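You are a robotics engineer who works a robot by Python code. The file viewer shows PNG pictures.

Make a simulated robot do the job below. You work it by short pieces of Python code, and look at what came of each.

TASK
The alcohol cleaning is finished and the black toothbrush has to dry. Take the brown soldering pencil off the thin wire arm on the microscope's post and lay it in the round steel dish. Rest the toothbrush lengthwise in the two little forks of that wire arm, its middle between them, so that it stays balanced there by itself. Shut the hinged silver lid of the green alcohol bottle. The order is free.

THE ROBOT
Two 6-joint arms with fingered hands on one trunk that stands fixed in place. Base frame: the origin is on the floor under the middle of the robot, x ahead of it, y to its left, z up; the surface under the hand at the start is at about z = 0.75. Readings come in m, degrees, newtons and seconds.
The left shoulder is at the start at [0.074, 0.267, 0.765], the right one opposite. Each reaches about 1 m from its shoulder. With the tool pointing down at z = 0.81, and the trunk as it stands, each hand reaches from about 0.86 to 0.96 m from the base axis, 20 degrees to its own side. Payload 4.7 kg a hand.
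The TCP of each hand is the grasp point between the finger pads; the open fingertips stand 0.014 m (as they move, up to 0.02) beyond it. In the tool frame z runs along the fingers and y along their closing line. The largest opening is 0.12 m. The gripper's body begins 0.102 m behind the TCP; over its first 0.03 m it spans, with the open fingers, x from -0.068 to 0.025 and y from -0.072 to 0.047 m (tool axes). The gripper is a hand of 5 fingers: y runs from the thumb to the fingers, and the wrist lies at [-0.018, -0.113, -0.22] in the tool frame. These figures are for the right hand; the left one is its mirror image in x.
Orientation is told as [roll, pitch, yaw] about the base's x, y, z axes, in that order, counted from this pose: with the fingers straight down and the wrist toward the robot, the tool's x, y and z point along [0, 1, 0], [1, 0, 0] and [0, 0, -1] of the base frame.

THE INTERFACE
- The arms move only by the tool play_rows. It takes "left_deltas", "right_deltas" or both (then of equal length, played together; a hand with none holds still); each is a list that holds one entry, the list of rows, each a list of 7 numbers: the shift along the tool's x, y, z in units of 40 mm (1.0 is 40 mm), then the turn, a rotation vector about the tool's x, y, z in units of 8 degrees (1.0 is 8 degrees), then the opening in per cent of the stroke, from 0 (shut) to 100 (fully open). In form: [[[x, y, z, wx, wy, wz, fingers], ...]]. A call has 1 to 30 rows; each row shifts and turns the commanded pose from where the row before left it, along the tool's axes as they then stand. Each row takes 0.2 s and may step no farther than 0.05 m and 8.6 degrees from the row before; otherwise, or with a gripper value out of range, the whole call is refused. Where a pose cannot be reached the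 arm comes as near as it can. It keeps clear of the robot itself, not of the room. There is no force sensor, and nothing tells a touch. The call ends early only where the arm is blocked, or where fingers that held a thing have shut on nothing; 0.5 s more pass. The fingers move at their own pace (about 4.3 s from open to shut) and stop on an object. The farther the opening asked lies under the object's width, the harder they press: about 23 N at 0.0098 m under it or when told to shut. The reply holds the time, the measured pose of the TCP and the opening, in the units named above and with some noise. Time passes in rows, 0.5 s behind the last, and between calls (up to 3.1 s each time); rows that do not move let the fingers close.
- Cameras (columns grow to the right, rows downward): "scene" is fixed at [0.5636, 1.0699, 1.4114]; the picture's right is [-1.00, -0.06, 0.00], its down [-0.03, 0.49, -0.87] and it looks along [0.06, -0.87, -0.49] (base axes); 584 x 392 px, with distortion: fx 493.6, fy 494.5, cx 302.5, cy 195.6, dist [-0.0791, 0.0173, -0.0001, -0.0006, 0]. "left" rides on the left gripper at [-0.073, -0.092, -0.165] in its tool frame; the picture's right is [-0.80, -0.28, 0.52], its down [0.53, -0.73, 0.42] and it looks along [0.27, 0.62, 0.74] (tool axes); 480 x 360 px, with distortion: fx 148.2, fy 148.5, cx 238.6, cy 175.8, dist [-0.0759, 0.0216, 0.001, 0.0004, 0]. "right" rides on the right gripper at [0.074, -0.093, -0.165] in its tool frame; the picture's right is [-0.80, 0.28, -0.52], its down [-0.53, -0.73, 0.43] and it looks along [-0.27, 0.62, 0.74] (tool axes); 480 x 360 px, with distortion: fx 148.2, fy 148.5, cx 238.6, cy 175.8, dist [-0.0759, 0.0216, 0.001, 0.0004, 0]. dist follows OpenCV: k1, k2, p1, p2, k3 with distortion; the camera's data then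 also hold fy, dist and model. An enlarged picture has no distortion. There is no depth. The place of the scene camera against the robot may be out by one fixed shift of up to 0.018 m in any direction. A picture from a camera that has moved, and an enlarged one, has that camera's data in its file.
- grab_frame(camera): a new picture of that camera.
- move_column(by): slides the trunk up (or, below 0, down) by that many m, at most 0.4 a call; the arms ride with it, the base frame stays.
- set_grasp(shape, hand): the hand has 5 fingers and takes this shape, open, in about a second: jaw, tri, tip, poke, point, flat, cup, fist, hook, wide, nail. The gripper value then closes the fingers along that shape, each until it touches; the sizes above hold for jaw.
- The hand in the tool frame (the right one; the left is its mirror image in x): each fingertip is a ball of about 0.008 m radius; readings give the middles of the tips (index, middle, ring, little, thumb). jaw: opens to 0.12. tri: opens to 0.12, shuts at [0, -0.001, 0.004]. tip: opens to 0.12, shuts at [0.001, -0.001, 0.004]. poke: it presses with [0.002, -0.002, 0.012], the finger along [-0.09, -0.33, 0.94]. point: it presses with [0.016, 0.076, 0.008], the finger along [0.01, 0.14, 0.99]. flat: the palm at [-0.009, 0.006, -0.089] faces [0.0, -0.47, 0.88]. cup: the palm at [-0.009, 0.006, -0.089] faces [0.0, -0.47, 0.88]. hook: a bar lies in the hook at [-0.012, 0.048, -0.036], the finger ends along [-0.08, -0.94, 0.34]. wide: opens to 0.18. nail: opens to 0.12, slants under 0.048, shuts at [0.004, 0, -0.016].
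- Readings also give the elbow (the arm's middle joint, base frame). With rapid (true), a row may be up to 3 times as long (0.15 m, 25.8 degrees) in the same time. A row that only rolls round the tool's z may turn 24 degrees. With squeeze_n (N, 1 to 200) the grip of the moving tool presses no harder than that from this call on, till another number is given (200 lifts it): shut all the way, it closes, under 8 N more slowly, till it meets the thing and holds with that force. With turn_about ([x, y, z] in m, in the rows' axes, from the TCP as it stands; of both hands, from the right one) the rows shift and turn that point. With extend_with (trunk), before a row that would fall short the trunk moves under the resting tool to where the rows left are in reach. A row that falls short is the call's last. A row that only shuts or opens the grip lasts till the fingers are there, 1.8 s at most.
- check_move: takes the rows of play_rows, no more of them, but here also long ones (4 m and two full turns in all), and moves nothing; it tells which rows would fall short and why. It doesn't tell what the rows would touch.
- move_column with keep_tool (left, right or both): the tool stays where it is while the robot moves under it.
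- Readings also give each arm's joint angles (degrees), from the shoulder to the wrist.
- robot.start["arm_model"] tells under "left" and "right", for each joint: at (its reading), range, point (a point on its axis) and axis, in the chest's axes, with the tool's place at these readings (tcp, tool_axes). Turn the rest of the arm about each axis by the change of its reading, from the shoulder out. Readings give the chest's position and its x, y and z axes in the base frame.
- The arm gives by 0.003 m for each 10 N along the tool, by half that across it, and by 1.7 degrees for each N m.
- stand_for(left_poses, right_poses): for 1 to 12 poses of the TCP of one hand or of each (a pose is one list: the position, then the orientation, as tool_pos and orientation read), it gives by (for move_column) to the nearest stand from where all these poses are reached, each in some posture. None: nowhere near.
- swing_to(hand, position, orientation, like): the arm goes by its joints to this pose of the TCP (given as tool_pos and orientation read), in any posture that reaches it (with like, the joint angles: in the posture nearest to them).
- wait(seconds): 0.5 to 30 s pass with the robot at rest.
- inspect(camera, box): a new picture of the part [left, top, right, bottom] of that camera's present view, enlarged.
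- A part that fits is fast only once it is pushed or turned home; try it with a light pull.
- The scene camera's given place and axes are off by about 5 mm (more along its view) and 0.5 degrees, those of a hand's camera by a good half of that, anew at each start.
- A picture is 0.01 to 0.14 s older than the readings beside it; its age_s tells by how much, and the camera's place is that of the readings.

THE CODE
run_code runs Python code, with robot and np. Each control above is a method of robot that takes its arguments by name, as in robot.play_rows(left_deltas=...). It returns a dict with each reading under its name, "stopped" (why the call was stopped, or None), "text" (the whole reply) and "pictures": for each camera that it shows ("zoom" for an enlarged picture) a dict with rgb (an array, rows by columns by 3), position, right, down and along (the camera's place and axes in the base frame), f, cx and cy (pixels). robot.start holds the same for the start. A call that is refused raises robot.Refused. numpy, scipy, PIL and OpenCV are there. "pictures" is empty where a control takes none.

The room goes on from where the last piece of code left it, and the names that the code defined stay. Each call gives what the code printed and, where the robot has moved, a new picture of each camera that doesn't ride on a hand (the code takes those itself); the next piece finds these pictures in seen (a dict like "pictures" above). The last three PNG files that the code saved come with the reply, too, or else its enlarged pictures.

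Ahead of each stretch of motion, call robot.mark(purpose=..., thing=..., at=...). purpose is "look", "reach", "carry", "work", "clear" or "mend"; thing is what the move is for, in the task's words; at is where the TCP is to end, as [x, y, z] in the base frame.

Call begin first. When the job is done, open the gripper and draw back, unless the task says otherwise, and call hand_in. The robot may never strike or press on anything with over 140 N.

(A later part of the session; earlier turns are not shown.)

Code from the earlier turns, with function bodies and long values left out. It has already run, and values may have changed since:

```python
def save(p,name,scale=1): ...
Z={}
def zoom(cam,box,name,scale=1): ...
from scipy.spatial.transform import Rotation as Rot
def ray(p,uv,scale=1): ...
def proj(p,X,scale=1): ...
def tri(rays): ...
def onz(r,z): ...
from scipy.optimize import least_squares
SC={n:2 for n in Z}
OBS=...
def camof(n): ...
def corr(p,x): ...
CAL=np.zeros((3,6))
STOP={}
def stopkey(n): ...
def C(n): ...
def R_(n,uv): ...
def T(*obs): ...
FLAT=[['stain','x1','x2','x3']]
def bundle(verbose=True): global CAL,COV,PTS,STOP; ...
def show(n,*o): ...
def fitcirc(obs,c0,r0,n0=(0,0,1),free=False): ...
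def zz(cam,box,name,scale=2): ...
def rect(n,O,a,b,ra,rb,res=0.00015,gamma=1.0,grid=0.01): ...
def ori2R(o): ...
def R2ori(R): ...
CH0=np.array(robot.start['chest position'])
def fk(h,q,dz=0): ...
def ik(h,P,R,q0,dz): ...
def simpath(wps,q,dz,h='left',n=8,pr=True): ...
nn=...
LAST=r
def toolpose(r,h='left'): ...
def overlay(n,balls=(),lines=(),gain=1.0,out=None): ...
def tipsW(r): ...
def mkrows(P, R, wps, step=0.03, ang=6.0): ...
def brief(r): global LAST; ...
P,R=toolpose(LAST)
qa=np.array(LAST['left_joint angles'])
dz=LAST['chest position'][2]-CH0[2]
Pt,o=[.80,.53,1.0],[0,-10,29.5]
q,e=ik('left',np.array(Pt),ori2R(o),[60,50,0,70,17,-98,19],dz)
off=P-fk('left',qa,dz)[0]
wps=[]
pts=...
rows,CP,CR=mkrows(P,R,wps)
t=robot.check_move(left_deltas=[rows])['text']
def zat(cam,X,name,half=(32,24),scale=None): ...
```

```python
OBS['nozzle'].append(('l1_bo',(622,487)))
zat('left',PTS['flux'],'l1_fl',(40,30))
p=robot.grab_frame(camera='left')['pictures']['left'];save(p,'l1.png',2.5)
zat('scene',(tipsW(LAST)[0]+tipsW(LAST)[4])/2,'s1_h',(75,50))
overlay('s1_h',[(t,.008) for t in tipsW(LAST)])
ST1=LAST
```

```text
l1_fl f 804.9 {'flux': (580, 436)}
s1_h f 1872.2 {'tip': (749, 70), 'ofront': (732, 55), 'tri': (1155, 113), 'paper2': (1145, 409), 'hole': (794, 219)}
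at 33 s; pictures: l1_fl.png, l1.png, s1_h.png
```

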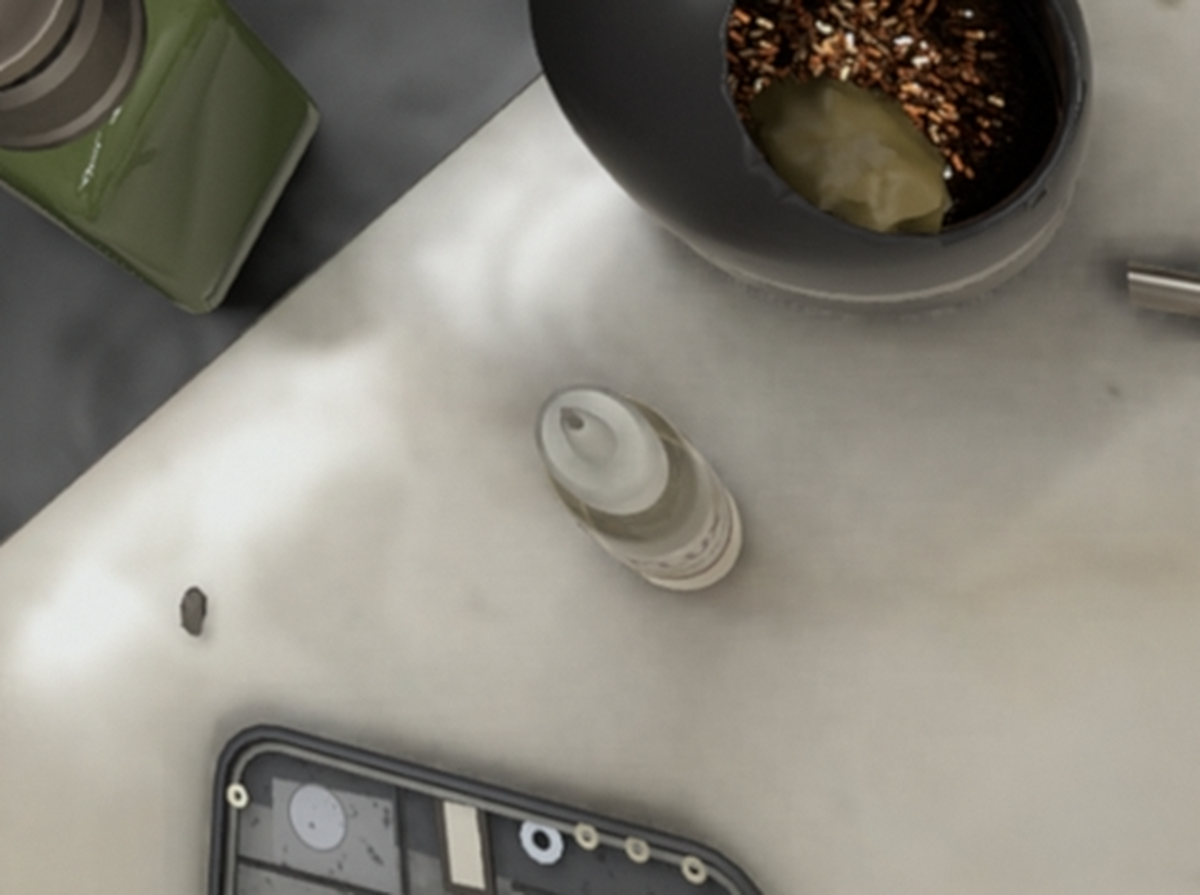

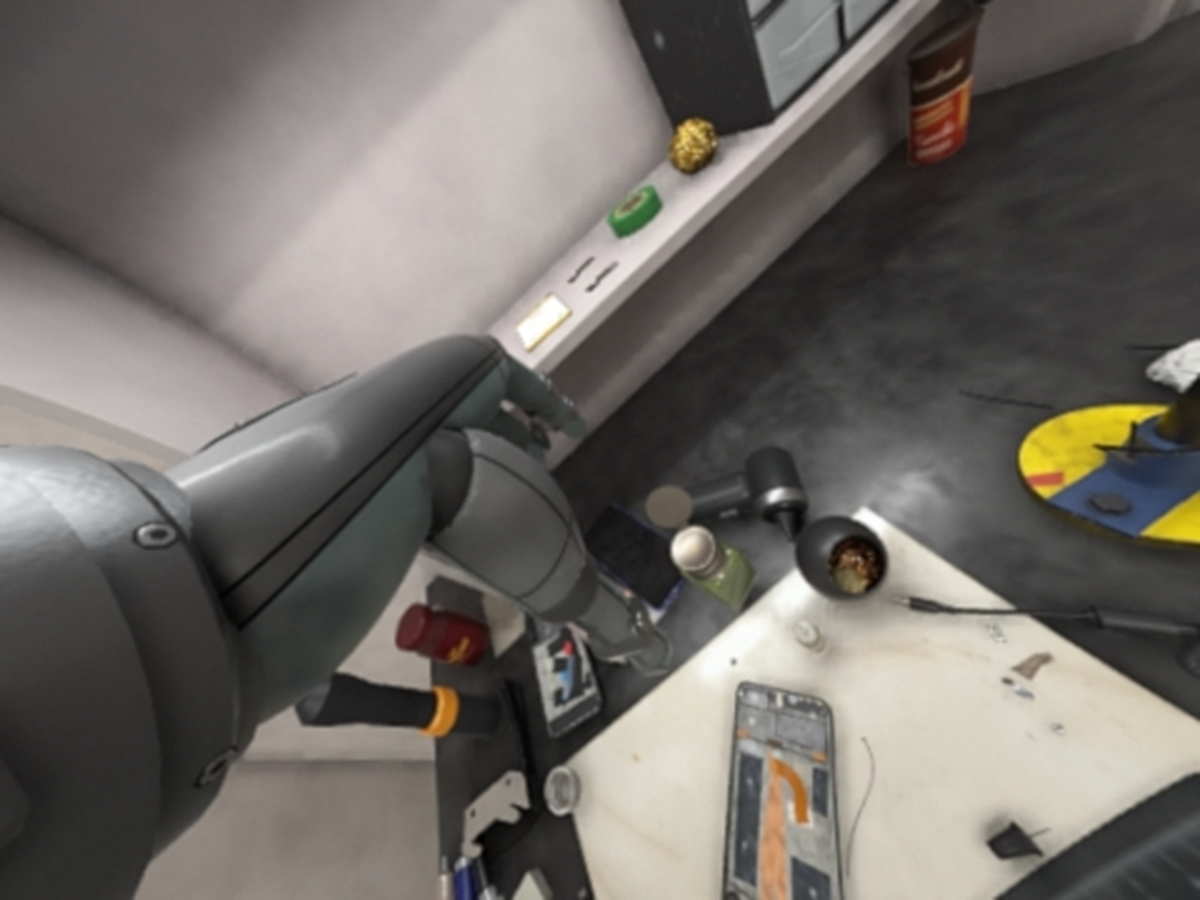

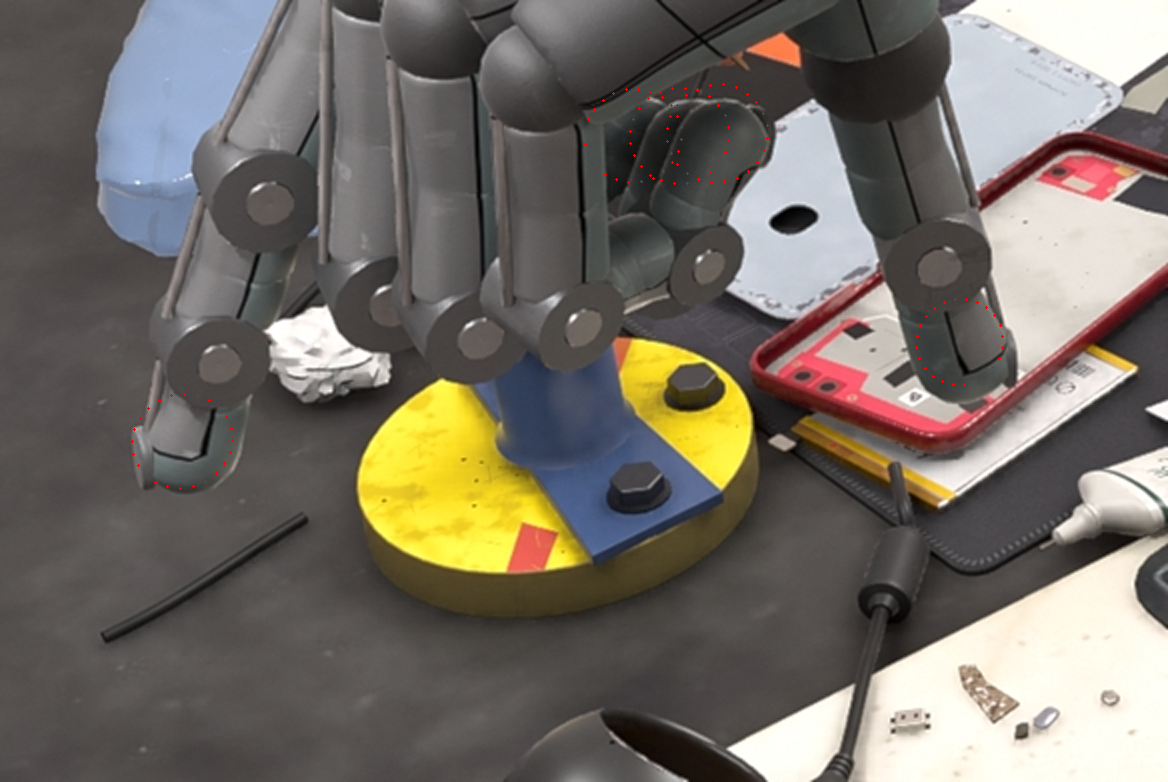

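```python
OBS['flux'].append(('l1_fl',(566,410)))
OBS['speck']=[('l1_fl',(194,611)),('l_bo',(709,666)),('r_bo',(102,679))]
P_,R__=np.array([0.4469,0.5379,1.0616]),ori2R([0.03,-0.03,0.03])
P1_,R1_=toolpose(ST1)
HOBS={'idip':[('s_h',(272,540),P_,R__),('s1_h',(217,364),P1_,R1_)],
      'ipip':[('s_h',(308,448),P_,R__),('s1_h',(268,202),P1_,R1_)],
      'tip_':[('s_h',(714,540),P_,R__),('s1_h',(940,268),P1_,R1_)],
      'iball':[('s_h',(256,586),P_,R__),('s1_h',(190,443),P1_,R1_)]}
HPR={'idip':([.008,.0656,-.017],.004),'ipip':([.003,.057,-.045],.005),'tip_':([.01,-.0575,-.0228],.004),'iball':([0,.068,.0035],.001)}
def bundle(verbose=True):
    global CAL,STOP,PTS,HP
    names=list(OBS);hn=list(HOBS)
    keys=sorted({stopkey(n) for o in OBS.values() for n,_ in o if n[0]!='s'})
    X0=np.array([T(*OBS[k])[0] for k in names])
    sig=np.array([[.009,.009,.011]+[np.radians(.4)]*3,[.002,.002,.003]+[np.radians(.22)]*3,[.002,.002,.003]+[np.radians(.22)]*3])
    sk=np.array([.0004]*3+[np.radians(.07)]*3);a=18+6*len(keys);b=a+3*len(names)
    def res(v,full=False):
        cal=v[:18].reshape(3,6); st=v[18:a].reshape(-1,6); X=v[a:b].reshape(-1,3);H=v[b:].reshape(-1,3)
        r=[(cal/sig).ravel(),(st/sk).ravel()];cache={};out=[]
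        def cc(n):
            if n not in cache: cache[n]=corr(Z[n],cal[camof(n)]+(st[keys.index(stopkey(n))] if n[0]!='s' else 0))
            return cache[n]
        for k,x in zip(names,X):
            for n,uv in OBS[k]:
                e=(proj(cc(n),x,SC[n])-np.array(uv)); r.append(e/1.5); out.append((k,n,e))
        for k,x in zip(hn,H):
            r.append((x-HPR[k][0])/HPR[k][1])
            for n,uv,P,R in HOBS[k]:
                W=P+R@x;e=proj(cc(n),W,SC[n])-np.array(uv);mm=np.linalg.norm(W-Z[n]['position'])/Z[n]['f']/SC[n]
                r.append(e*mm/.0006);out.append((k,n,e))
        for g in FLAT:
            z=np.array([X[names.index(k)][2] for k in g]); r.append((z-z.mean())/.0002)
        return out if full else np.concatenate(r)
    v0=np.concatenate([CAL.ravel(),np.zeros(6*len(keys)),X0.ravel(),np.ravel([HPR[k][0] for k in hn])])
    s=least_squares(res,v0,x_scale=.001,loss='soft_l1',f_scale=2,max_nfev=30)
    v=s.x;CAL=v[:18].reshape(3,6);STOP={k:v[18+6*i:24+6*i] for i,k in enumerate(keys)}
    PTS=dict(zip(names,v[a:b].reshape(-1,3)));HP=dict(zip(hn,v[b:].reshape(-1,3)))
    sd=np.sqrt(np.diag(np.linalg.inv(s.jac.T@s.jac)))
    print('cal mm',CAL[:,:3].ravel()*1000,'\ndeg',np.degrees(CAL[:,3:]).ravel())
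    print('stops',[(k[0],np.round(x[:3]*1000,1),np.round(np.degrees(x[3:]),2)) for k,x in STOP.items()])
    for i,k in enumerate(names):
        if verbose is True or k in verbose: print(k,PTS[k],np.round(sd[a+3*i:][:3]*1000,1))
    print(HP)
    print('big',[(k,n,np.round(e,1)) for k,n,e in res(v,True) if np.abs(e).max()>2.5],'cost',s.cost)
OBS['F1n']=[('s_arm2',(825,511)),('r_arm2',(270,415)),('l_arm2',(531,598))]
OBS['F1f']=[('s_arm2',(647,573)),('r_arm2',(259,317))]
OBS['F2n']=[('s_arm2',(535,241)),('r_arm2',(826,510)),('l_arm2',(678,290))]
OBS['F2f']=[('s_arm2',(360,298)),('r_arm2',(811,418))]
OBS['red']=[('s_arm2',(318,160)),('r_arm2',(1057,509)),('l_arm2',(696,169))]
bundle()
cup=fitcirc([('s_bo',[(475,300),(650,179),(761,260),(580,387),(530,215),(700,350)]),('l_bo',[(356,352),(447,263),(484,300),(392,389)]),('r_bo',[(27,240),(90,211),(296,296),(235,325),(200,230),(120,302)]),('l1_bo',[(496,490),(630,358),(746,480),(612,613)])],[.838,.547,.85],.02)
lid=fitcirc([('s_bo',[(268,124),(243,160),(418,373),(440,345),(340,166),(400,243),(290,270),(350,338)]),('l_bo',[(218,240),(290,167),(369,250),(298,328),(238,188),(345,188),(242,303)]),('r_bo',[(29,40),(75,2),(305,175),(260,216),(200,42),(100,145),(270,108)]),('l1_bo',[(346,240),(480,125),(613,240),(470,359)])],[.86,.56,.87],.02,(-.6,-.6,.5),True)
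show('hinge blk a',('s_bo',(461,318)),('l1_bo',(521,357)),('l_bo',(342,307)))
show('hinge blk b',('s_bo',(447,277)),('l1_bo',(573,330)),('l_bo',(364,280)))
```

```text
cal mm [-7.5816  3.5545  7.7897  0.1012  2.405   0.4246  2.735  -1.745  -4.2721] 
deg [ 0.3607 -0.2085  0.1943 -0.1533 -0.1957 -0.0513  0.0235 -0.0332  0.1895]
stops [('l', array([-0.1,  0. ,  0.1]), array([-0.  , -0.03, -0.  ])), ('l', array([-0.,  0., -0.]), array([-0.01, -0.  ,  0.  ])), ('l', array([ 0.1,  0. , -0.1]), array([-0.01,  0.02, -0.01])), ('r', array([ 0.1, -0.1, -0.1]), array([ 0.  , -0.  ,  0.02]))]
tip [0.8481 0.3107 0.9243] [1.2 1.7 1.4]
ofront [0.8542 0.3042 0.9243] [1.2 1.7 1.4]
button [0.893  0.2602 0.9301] [1.3 1.8 1.4]
nozzle [0.8396 0.5489 0.8468] [1.  1.3 1.6]
flux [0.791  0.4685 0.8277] [1.1 1.5 1.6]
stain [0.647  0.3542 0.7586] [1.1 1.8 1.7]
x1 [0.7127 0.2963 0.7585] [1.2 1.9 1.7]
x2 [0.6933 0.3159 0.7585] [1.2 1.8 1.7]
x3 [0.6738 0.3351 0.7585] [1.2 1.8 1.7]
wick1 [0.7209 0.1074 0.7587] [1.5 2.3 1.9]
wick2 [0.7423 0.1447 0.7586] [1.5 2.2 1.9]
or1 [ 0.9473 -0.067   0.7514] [2.2 2.8 2.3]
or2 [ 0.8858 -0.0313  0.7509] [2.  2.7 2.2]
lab [ 0.9998 -0.0422  0.7495] [2.2 2.7 2.2]
tri [0.809  0.0562 0.7508] [1.7 2.4 2. ]
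paper [0.7672 0.2014 0.7514] [1.4 2.1 1.8]
paper2 [0.7819 0.2147 0.753 ] [1.4 2.1 1.8]
hole [0.906  0.1326 0.7577] [1.7 2.2 1.9]
dish [0.4675 0.4342 0.7703] [1.1 1.7 1.8]
bcorner [0.3565 0.4262 0.7558] [1.2 1.8 1.8]
speck [0.7643 0.5367 0.7596] [1.1 1.4 1.8]
F1n [0.8581 0.289  0.9259] [1.2 1.7 1.4]
F1f [0.8685 0.2981 0.9257] [1.2 1.7 1.4]
F2n [0.8911 0.2517 0.9256] [1.3 1.8 1.4]
F2f [0.9016 0.2606 0.9256] [1.3 1.8 1.4]
red [0.9125 0.2378 0.9243] [1.4 1.8 1.5]
{'idip': array([ 0.008 ,  0.0649, -0.017 ]), 'ipip': array([ 0.003 ,  0.0562, -0.045 ]), 'tip_': array([ 0.0107, -0.059 , -0.0227]), 'iball': array([0.0002, 0.0681, 0.0038])}
big [('button', 'r_arm2', array([-1.2,  2.9])), ('iball', 's1_h', array([2.8, 1.2]))] cost 23.78423965697219
circ [0.8395 0.5488 0.8491 0.0194] [0. 0. 1.] rms 0.6036461025075149
circ [0.8686 0.5653 0.8706 0.0204] [-0.773  -0.4404  0.4566] rms 0.37233972358845613
hinge blk a [0.8558 0.5633 0.8559] [0.4, 0.5, 0.2]
hinge blk b [0.8606 0.5554 0.8551] [0.2, 0.4, 0.2]
at 33 s; pictures: none, as the robot has not moved
```

```python
hh=np.array([np.cos(np.radians(29.7)),np.sin(np.radians(29.7)),0]);zv=np.array([0,0,1.])
HINGE=np.array([.8395,.5488,.850])+.0229*hh
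RL=ori2R([0,0,29.7]);IB=np.array([0.0001,0.068,0.0035])
def ball2tcp(a,b): return HINGE+a*hh+b*zv-RL@IB
def go(wps,purpose,thing,step=.03,ang=6,check=True,**kw):
    global CP,CR
    rows,P1,R1=mkrows(CP,CR,wps,step,ang)
    if check:
        t=robot.check_move(left_deltas=[rows])['text']
        if not t.startswith('every row'): print(t);return None
    robot.mark(purpose=purpose,thing=thing,at=[round(float(x),4) for x in P1])
    r=robot.play_rows(left_deltas=[rows],**kw);brief(r);CP,CR=P1,R1
    print('  rows',len(rows),'cmd',CP,R2ori(CR).round(2),'err mm',((np.array(r['left_tool_pos'])-CP)*1000).round(1))
    if r['stopped']: print(r['text'])
    return r
print(CP,R2ori(CR))
CP=np.array(LAST['left_tool_pos'])
r=go([(ball2tcp(.039,.072),RL,100,5),(ball2tcp(.039,.050),RL,100,2),(ball2tcp(.036,.031),RL,100,3)],'reach','hinged silver lid of the green alcohol bottle')
zz('scene',[80,300,200,392],'s2');zat('left',HINGE+[0,0,.015],'l2',(44,33))
for n in ['s2','l2']: overlay(n,[(tipsW(LAST)[0],.008),(PTS['nozzle'],.003)])
```

```text
[0.8051 0.5325 0.9951] [ -0.  -10.   29.5]
t 38.3 stopped None pos [0.8315, 0.5447, 0.8854] ori [-0.2, -0.1, 29.7] w 0.113 
  tips [0.0001, 0.0678, 0.0029] [-0.0001, -0.0691, 0.0016] q [45.7, 34.5, 0.0, 59.0, 14.5, -73.7, 25.5] elbow [0.3997, 0.4654, 1.0376] chest [0.0064, 0.0016, 1.2442]
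  rows 10 cmd [0.8316 0.5442 0.8845] [ 0.   0.  29.7] err mm [-0.1  0.5  0.9]
l2 f 795.5 {'nozzle': (731, 660)}
at 40 s; pictures: scene, s2.png, l2.png
```

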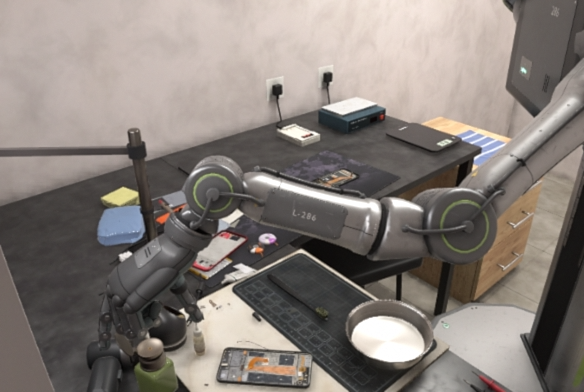

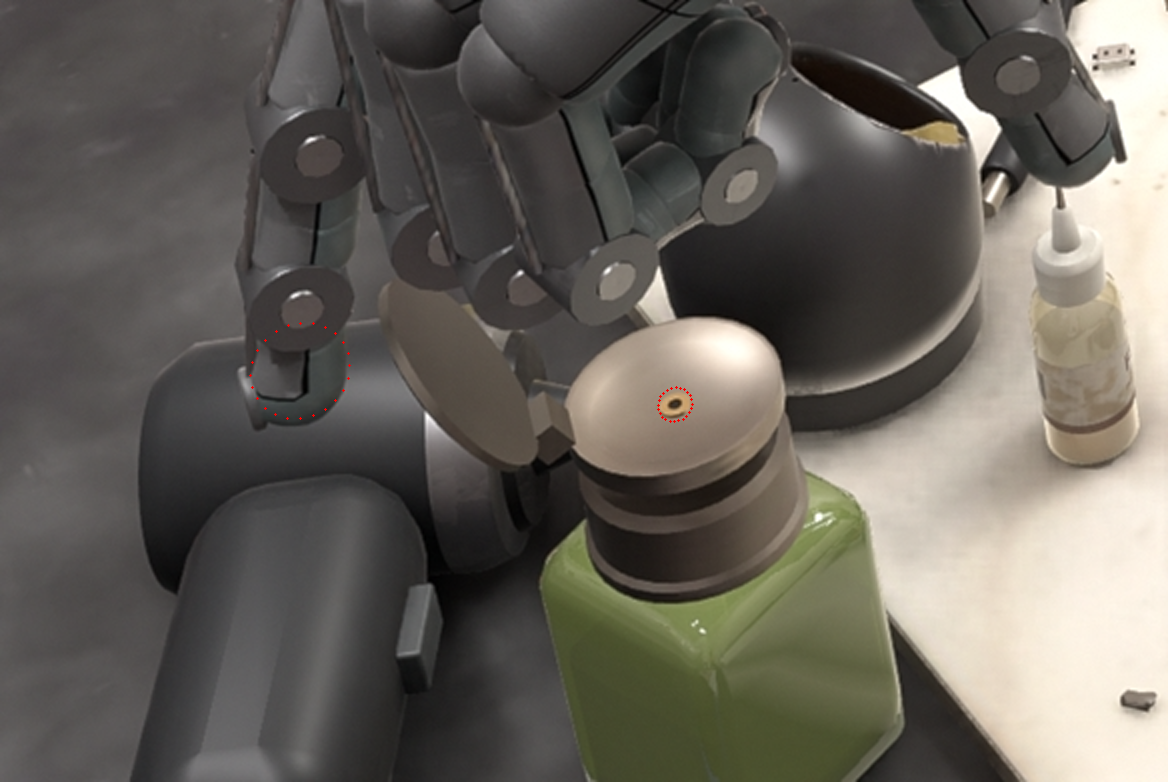

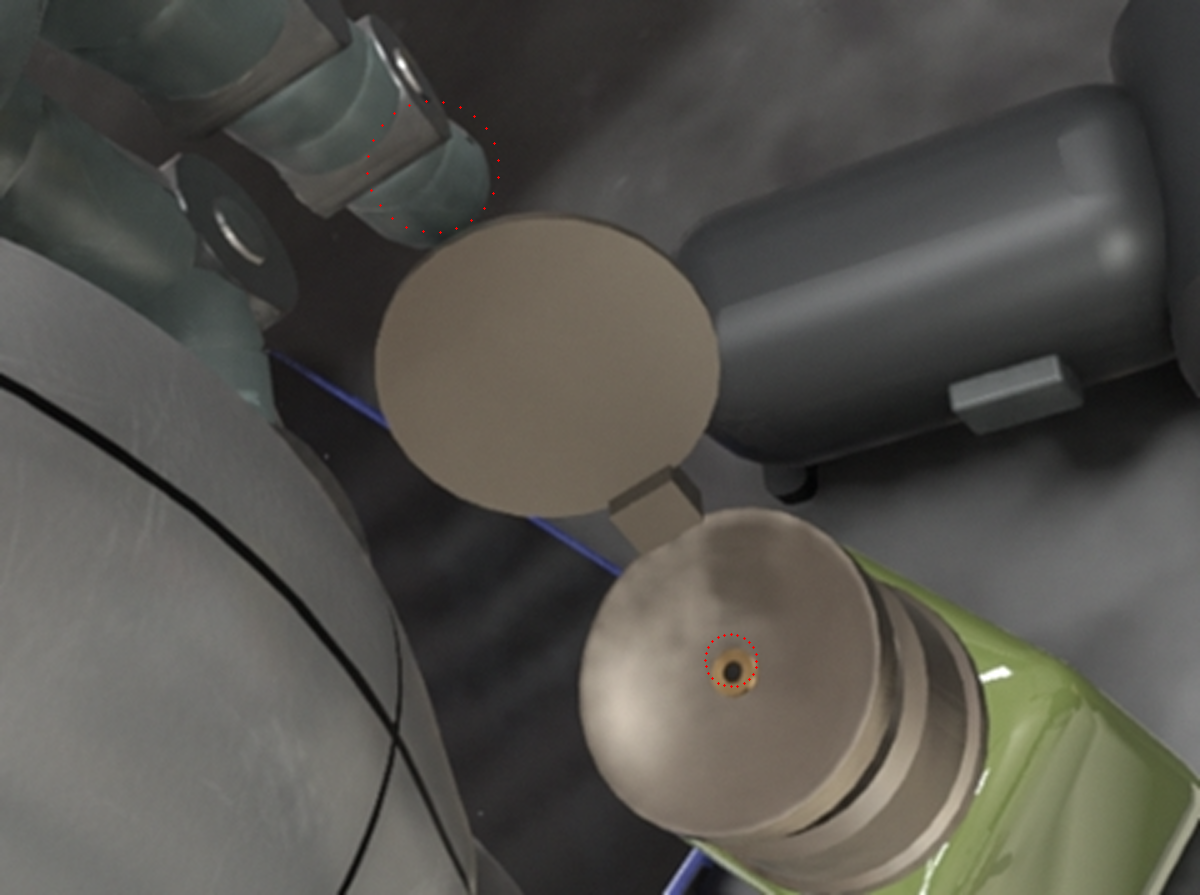

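```python
P2_,R2_=toolpose(LAST)
OBS['nozzle'].append(('l2',(733,671)))
for k,uv in [('idip',(302,309)),('ipip',(319,155)),('tip_',(1018,74)),('iball',(297,374))]: HOBS[k].append(('s2',uv,P2_,R2_))
r=robot.grab_frame(camera='left');print(r.keys());print(r['text'])
for i in range(4):
    p=robot.grab_frame(camera='left')['pictures']['left'];print(p['position'],p['along'])
for n,(P,R) in [('l0',toolpose(robot.start)),('l1_bo',(P1_,R1_)),('l2',(P2_,R2_))]:
    p=Z[n];print(R.T@(p['position']-P),R.T@p['right'],R.T@p['along'])
HOBS['iball'].append(('l2',(424,181),P2_,R2_))
bundle(['nozzle','stain','F1n'])
HINGE=PTS['nozzle']+np.array([-.0001,-.0001,.0032])+.0229*hh;print(HINGE)
def arc(th,rho,off=.0105):
    t=np.radians(th);return ball2tcp(-np.cos(t)*rho+np.sin(t)*off,np.sin(t)*rho+np.cos(t)*off)
wps=[(ball2tcp(.031,.031),RL,100,1)]+[(arc(th,.027+.012*th/110),RL,100,1) for th in np.linspace(112,8,14)]
r=go(wps,'work','hinged silver lid of the green alcohol bottle')
zz('scene',[110,310,200,380],'s3');zat('left',PTS['nozzle']+[0,0,.005],'l3',(36,27))
for n in ['s3','l3']: overlay(n,[(tipsW(LAST)[0],.008),(PTS['nozzle'],.003)])
```

```text
dict_keys(['stopped', 'text', 'taken', 'pictures'])
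taken
[0.7864 0.437  1.0513] [ 0.4084  0.5375 -0.7378]
[0.7864 0.437  1.0513] [ 0.4084  0.5376 -0.7378]
[0.7864 0.437  1.0513] [ 0.4084  0.5376 -0.7378]
[0.7864 0.437  1.0513] [ 0.4084  0.5375 -0.7378]
[-0.0726 -0.0913 -0.165 ] [-0.8055 -0.2798  0.5222] [0.2639 0.6198 0.739 ]
[-0.0725 -0.0905 -0.166 ] [-0.8035 -0.2773  0.5267] [0.2682 0.6211 0.7364]
[-0.0718 -0.0922 -0.1658] [-0.8039 -0.2789  0.5253] [0.2672 0.6198 0.738 ]
cal mm [-7.4367  3.5732  7.8539  0.6627  1.7169  0.0516  3.5306 -1.1124 -3.7993] 
deg [ 0.359  -0.2082  0.1807 -0.2009 -0.1468 -0.027   0.0028 -0.0314  0.1727]
stops [('l', array([-0.1,  0.1,  0.1]), array([-0.01, -0.05, -0.01])), ('l', array([ 0. ,  0.2, -0.1]), array([-0.04,  0.  ,  0.01])), ('l', array([ 0.1,  0.1, -0.1]), array([-0.02,  0.02,  0.  ])), ('l', array([ 0. , -0.5,  0.1]), array([ 0.06,  0.  , -0.  ])), ('r', array([ 0.1, -0. , -0.1]), array([ 0.  , -0.  ,  0.02]))]
nozzle [0.8397 0.5482 0.8459] [0.8 0.9 1. ]
stain [0.6469 0.3532 0.7577] [1.  1.2 1.1]
F1n [0.8583 0.288  0.9251] [1.1 1.2 1.1]
{'idip': array([ 0.0071,  0.0646, -0.0164]), 'ipip': array([ 0.0038,  0.056 , -0.0453]), 'tip_': array([ 0.01  , -0.0595, -0.0223]), 'iball': array([0.0006, 0.0681, 0.0035])}
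big [('button', 'r_arm2', array([-1.2,  2.9])), ('tip_', 's1_h', array([-1.5, -2.8]))] cost 26.311463820911705
[0.8595 0.5594 0.8491]
t 49.6 stopped None pos [0.777, 0.5131, 0.8678] ori [-0.2, -0.1, 29.7] w 0.113 
  tips [0.0001, 0.0678, 0.0029] [-0.0001, -0.0691, 0.0016] q [36.5, 33.4, 0.0, 76.6, 13.4, -81.4, 30.6] elbow [0.352, 0.4717, 0.9876] chest [0.0061, 0.0016, 1.2442]
  rows 15 cmd [0.7778 0.5127 0.8669] [ 0.   0.  29.7] err mm [-0.8  0.4  0.9]
l3 f 975.4 {'nozzle': (635, 474)}
at 51 s; pictures: scene, s3.png, l3.png
```

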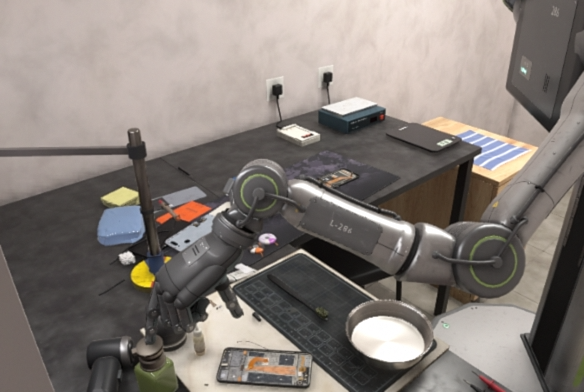

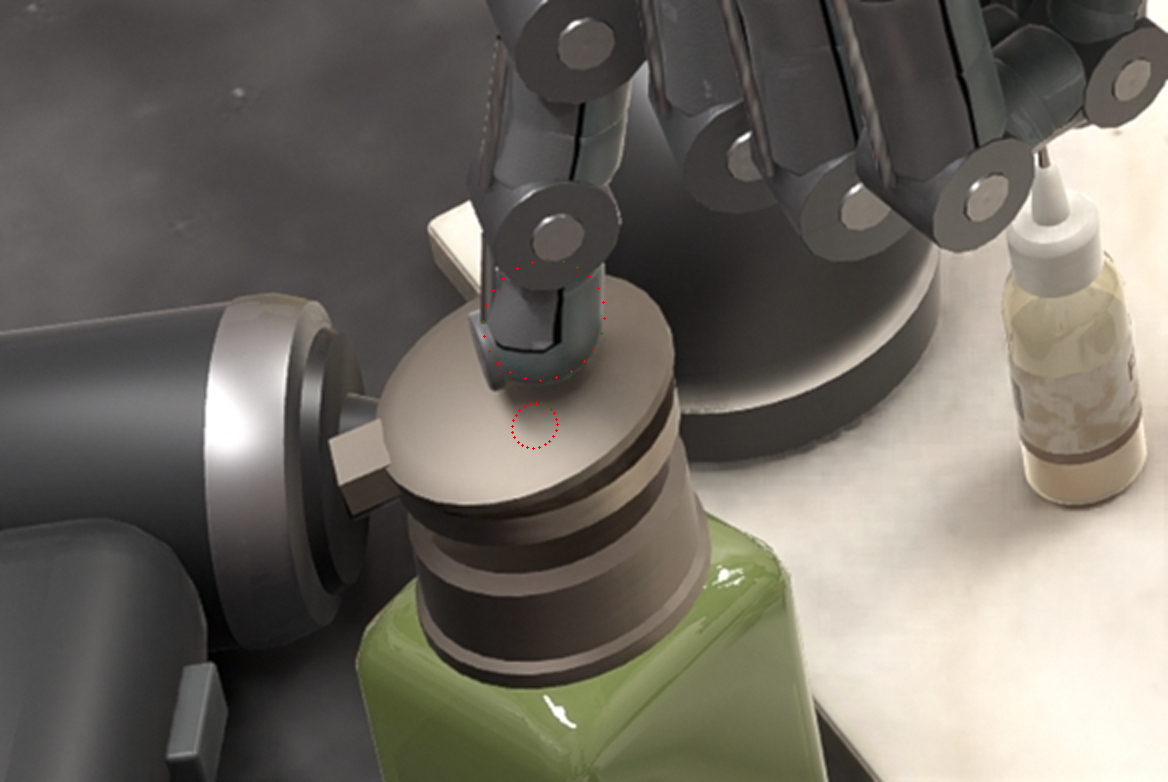

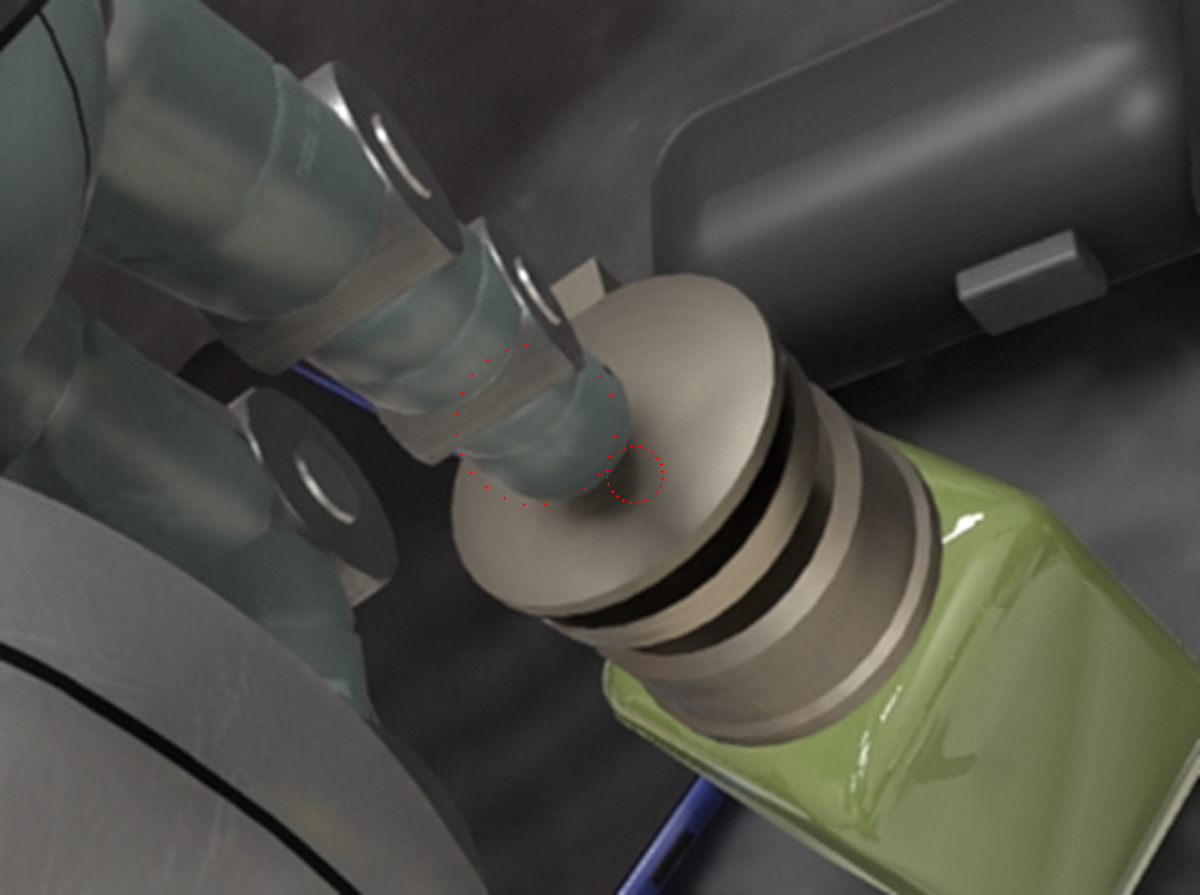

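```python
c,n=fitcirc([('s3',[(378,415),(400,355),(445,312),(620,277),(660,308),(673,350),(645,415),(570,478),(480,503),(410,487)]),('l3',[(690,275),(745,292),(773,350),(755,440),(680,545),(600,598),(530,609),(470,575),(453,520),(620,290)])],[.84,.548,.855],.02,(0,0,1),True)
ang=np.degrees(np.arctan2(n@hh,n[2]));print(ang)
MOUNT=[]
def logmount(r):
    p=robot.grab_frame(camera='left')['pictures']['left'];P,R=toolpose(r)
    MOUNT.append((R.T@(p['position']-P),R.T@np.stack([p['right'],p['down'],p['along']],1)))
    return p
for nme,(P,R) in [('l0',toolpose(robot.start)),('l_h',(np.array([0.4469,0.5379,1.0616]),ori2R([0,0,.1]))),('l1_bo',(P1_,R1_)),('l2',(P2_,R2_))]:
    p=Z[nme];MOUNT.append((R.T@(p['position']-P),R.T@np.stack([p['right'],p['down'],p['along']],1)))
logmount(LAST)
d=float(np.clip(np.radians(ang)*.026+.0008,.003,.006));print(d)
r=go([(CP-d*zv-.001*hh,RL,100,3)],'work','hinged silver lid of the green alcohol bottle');logmount(LAST)
zz('scene',[110,310,200,380],'s4');zat('left',PTS['nozzle']+[0,0,.005],'l4',(36,27))
```

```text
circ [0.8405 0.5471 0.853  0.0205] [0.0986 0.0745 0.9923] rms 0.19575883341415118
7.039809203370173
0.003994564082086224
t 55.4 stopped None pos [0.7766, 0.511, 0.8642] ori [-0.2, -0.1, 29.7] w 0.113 
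  tips [0.0001, 0.0678, 0.0029] [-0.0001, -0.0691, 0.0016] q [36.3, 33.3, 0.0, 76.3, 13.3, -81.0, 30.5] elbow [0.3518, 0.4703, 0.9876] chest [0.006, 0.0016, 1.2443]
  rows 3 cmd [0.7769 0.5122 0.8629] [ 0.   0.  29.7] err mm [-0.3 -1.2  1.3]
l4 f 975.4 {'nozzle': (638, 474)}
at 58 s; pictures: scene, s4.png, l4.png
```

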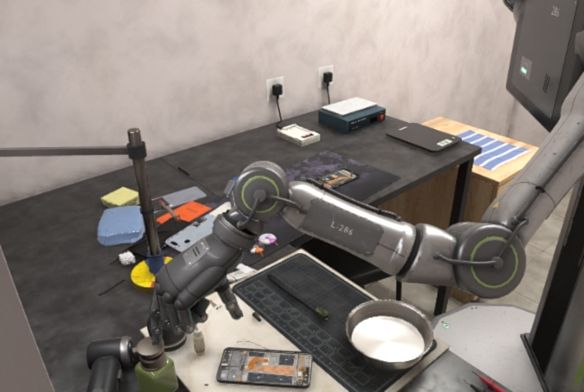

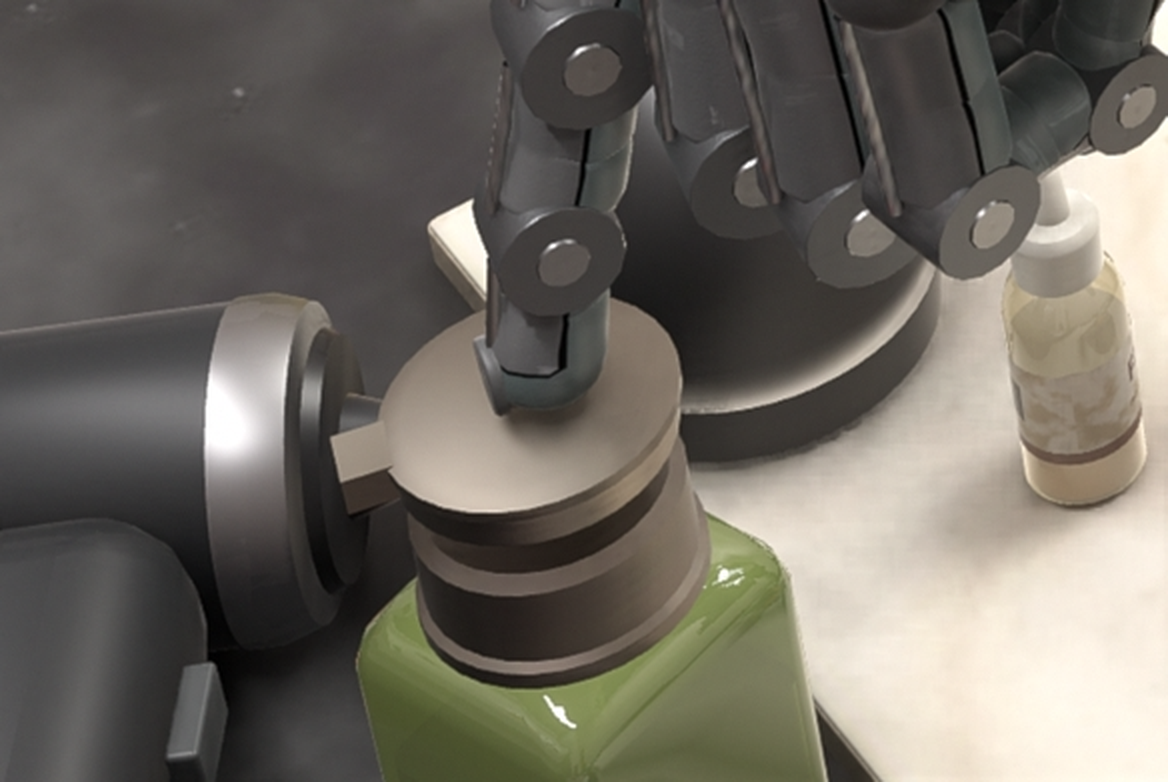

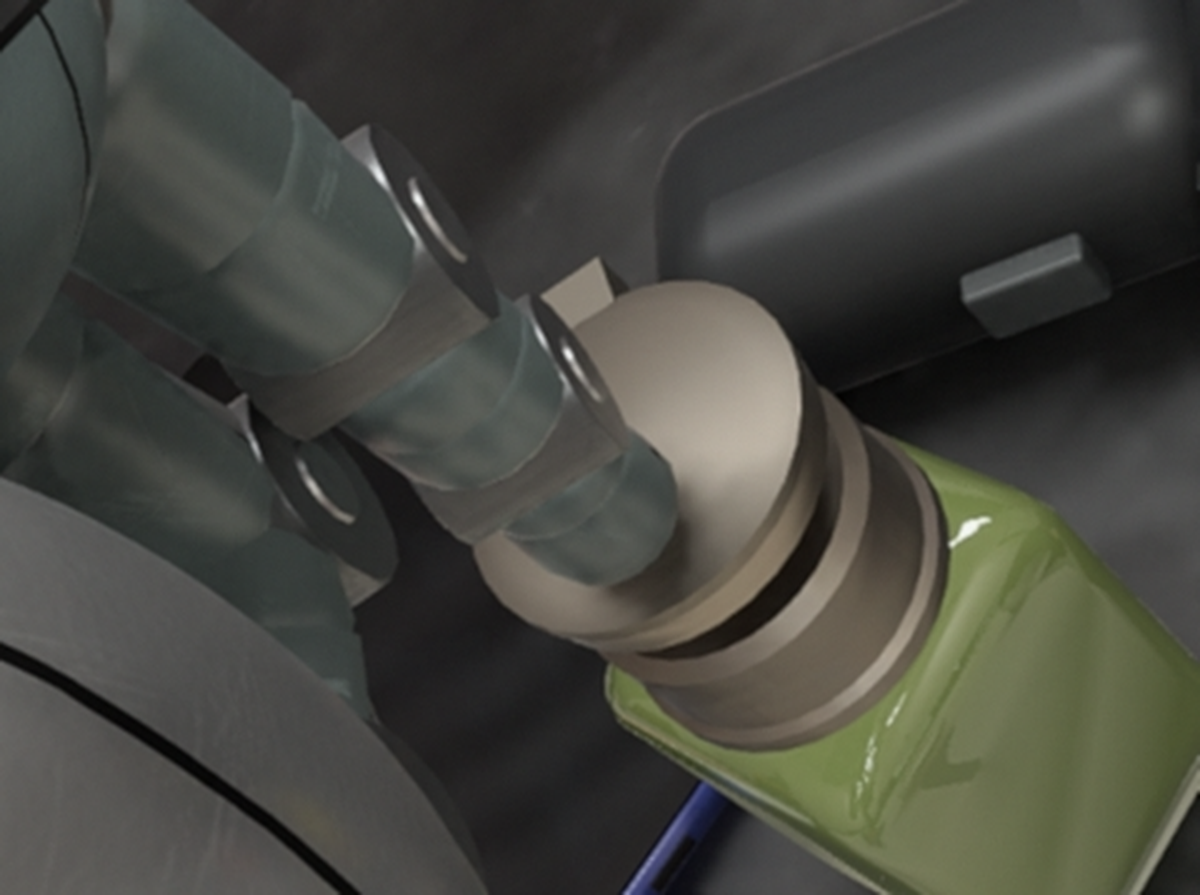

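```python
def forkgeom():
    global F1,F2,FM,uu,nn,YAW
    F1=(PTS['F1n']+PTS['F1f'])/2;F2=(PTS['F2n']+PTS['F2f'])/2;FM=(F1+F2)/2
    d=PTS['red']-PTS['tip'];d[2]=0;uu=d/np.linalg.norm(d);nn=np.array([-uu[1],uu[0],0]);YAW=np.degrees(np.arctan2(nn[1],nn[0]))
    e=F2-F1;print('F1',F1,'F2',F2,'FM',FM,'yaw',YAW,np.degrees(np.arctan2(e[0],-e[1])))
forkgeom()
RP=ori2R([0,0,YAW])
pre=FM-.003*uu;pre[2]=.968
def bez(Ps,n):
    out=[]
    for s in np.linspace(0,1,n+1)[1:]:
        s=s*s*(3-2*s)*.6+.4*s
        Q=[np.array(p,float) for p in Ps]
        while len(Q)>1: Q=[a*(1-s)+b*s for a,b in zip(Q[:-1],Q[1:])]
        out.append((Q[0],s))
    return out
def curve(Ps,Ra,Rb,g,n):
    rv=Rot.from_matrix(Ra.T@Rb).as_rotvec()
    return [(p,Ra@Rot.from_rotvec(rv*s).as_matrix(),g,1) for p,s in bez(Ps,n)]
up=CP+.012*zv
wps=[(up,RL,100,1)]+curve([up,up+.10*zv,pre-.12*uu+.015*zv,pre],RL,RP,28,17)
r=go(wps,'reach','brown soldering pencil');logmount(LAST)
zz('scene',[110,310,200,380],'s5b')
zat('scene',FM+[0,0,.02],'s5',(42,30));zat('left',FM+[0,0,.008],'l5',(44,33))
```

```text
F1 [0.8635 0.2926 0.9251] F2 [0.8966 0.2551 0.9249] FM [0.8801 0.2738 0.925 ] yaw 41.50199805369254 41.44392847470293
t 64.1 stopped None pos [0.8787, 0.2769, 0.9687] ori [-0.3, 0.0, 41.2] w 0.0328 
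  tips [0.0001, 0.0249, 0.005] [-0.0002, -0.0264, 0.004] q [60.9, 11.3, 0.0, 58.9, -13.2, -92.7, 46.3] elbow [0.4753, 0.2745, 1.0754] chest [0.0053, 0.0006, 1.2433]
  rows 18 cmd [0.8781 0.2761 0.968 ] [ 0.   0.  41.5] err mm [0.6 0.8 0.7]
s5 f 3196.2 {'tip': (747, 658), 'ofront': (718, 633), 'button': (541, 436), 'or1': (892, 389), 'or2': (1146, 486), 'lab': (610, 449), 'F1n': (720, 568), 'F1f': (631, 599), 'F2n': (575, 434), 'F2f': (488, 462), 'red': (466, 393)}
l5 f 785.1 {'tip': (309, 645), 'ofront': (366, 611), 'button': (759, 369), 'F1n': (472, 612), 'F1f': (438, 506), 'F2n': (839, 413), 'F2f': (790, 308), 'red': (1009, 257)}
at 64 s; pictures: scene, s5b.png, s5.png, l5.png
```

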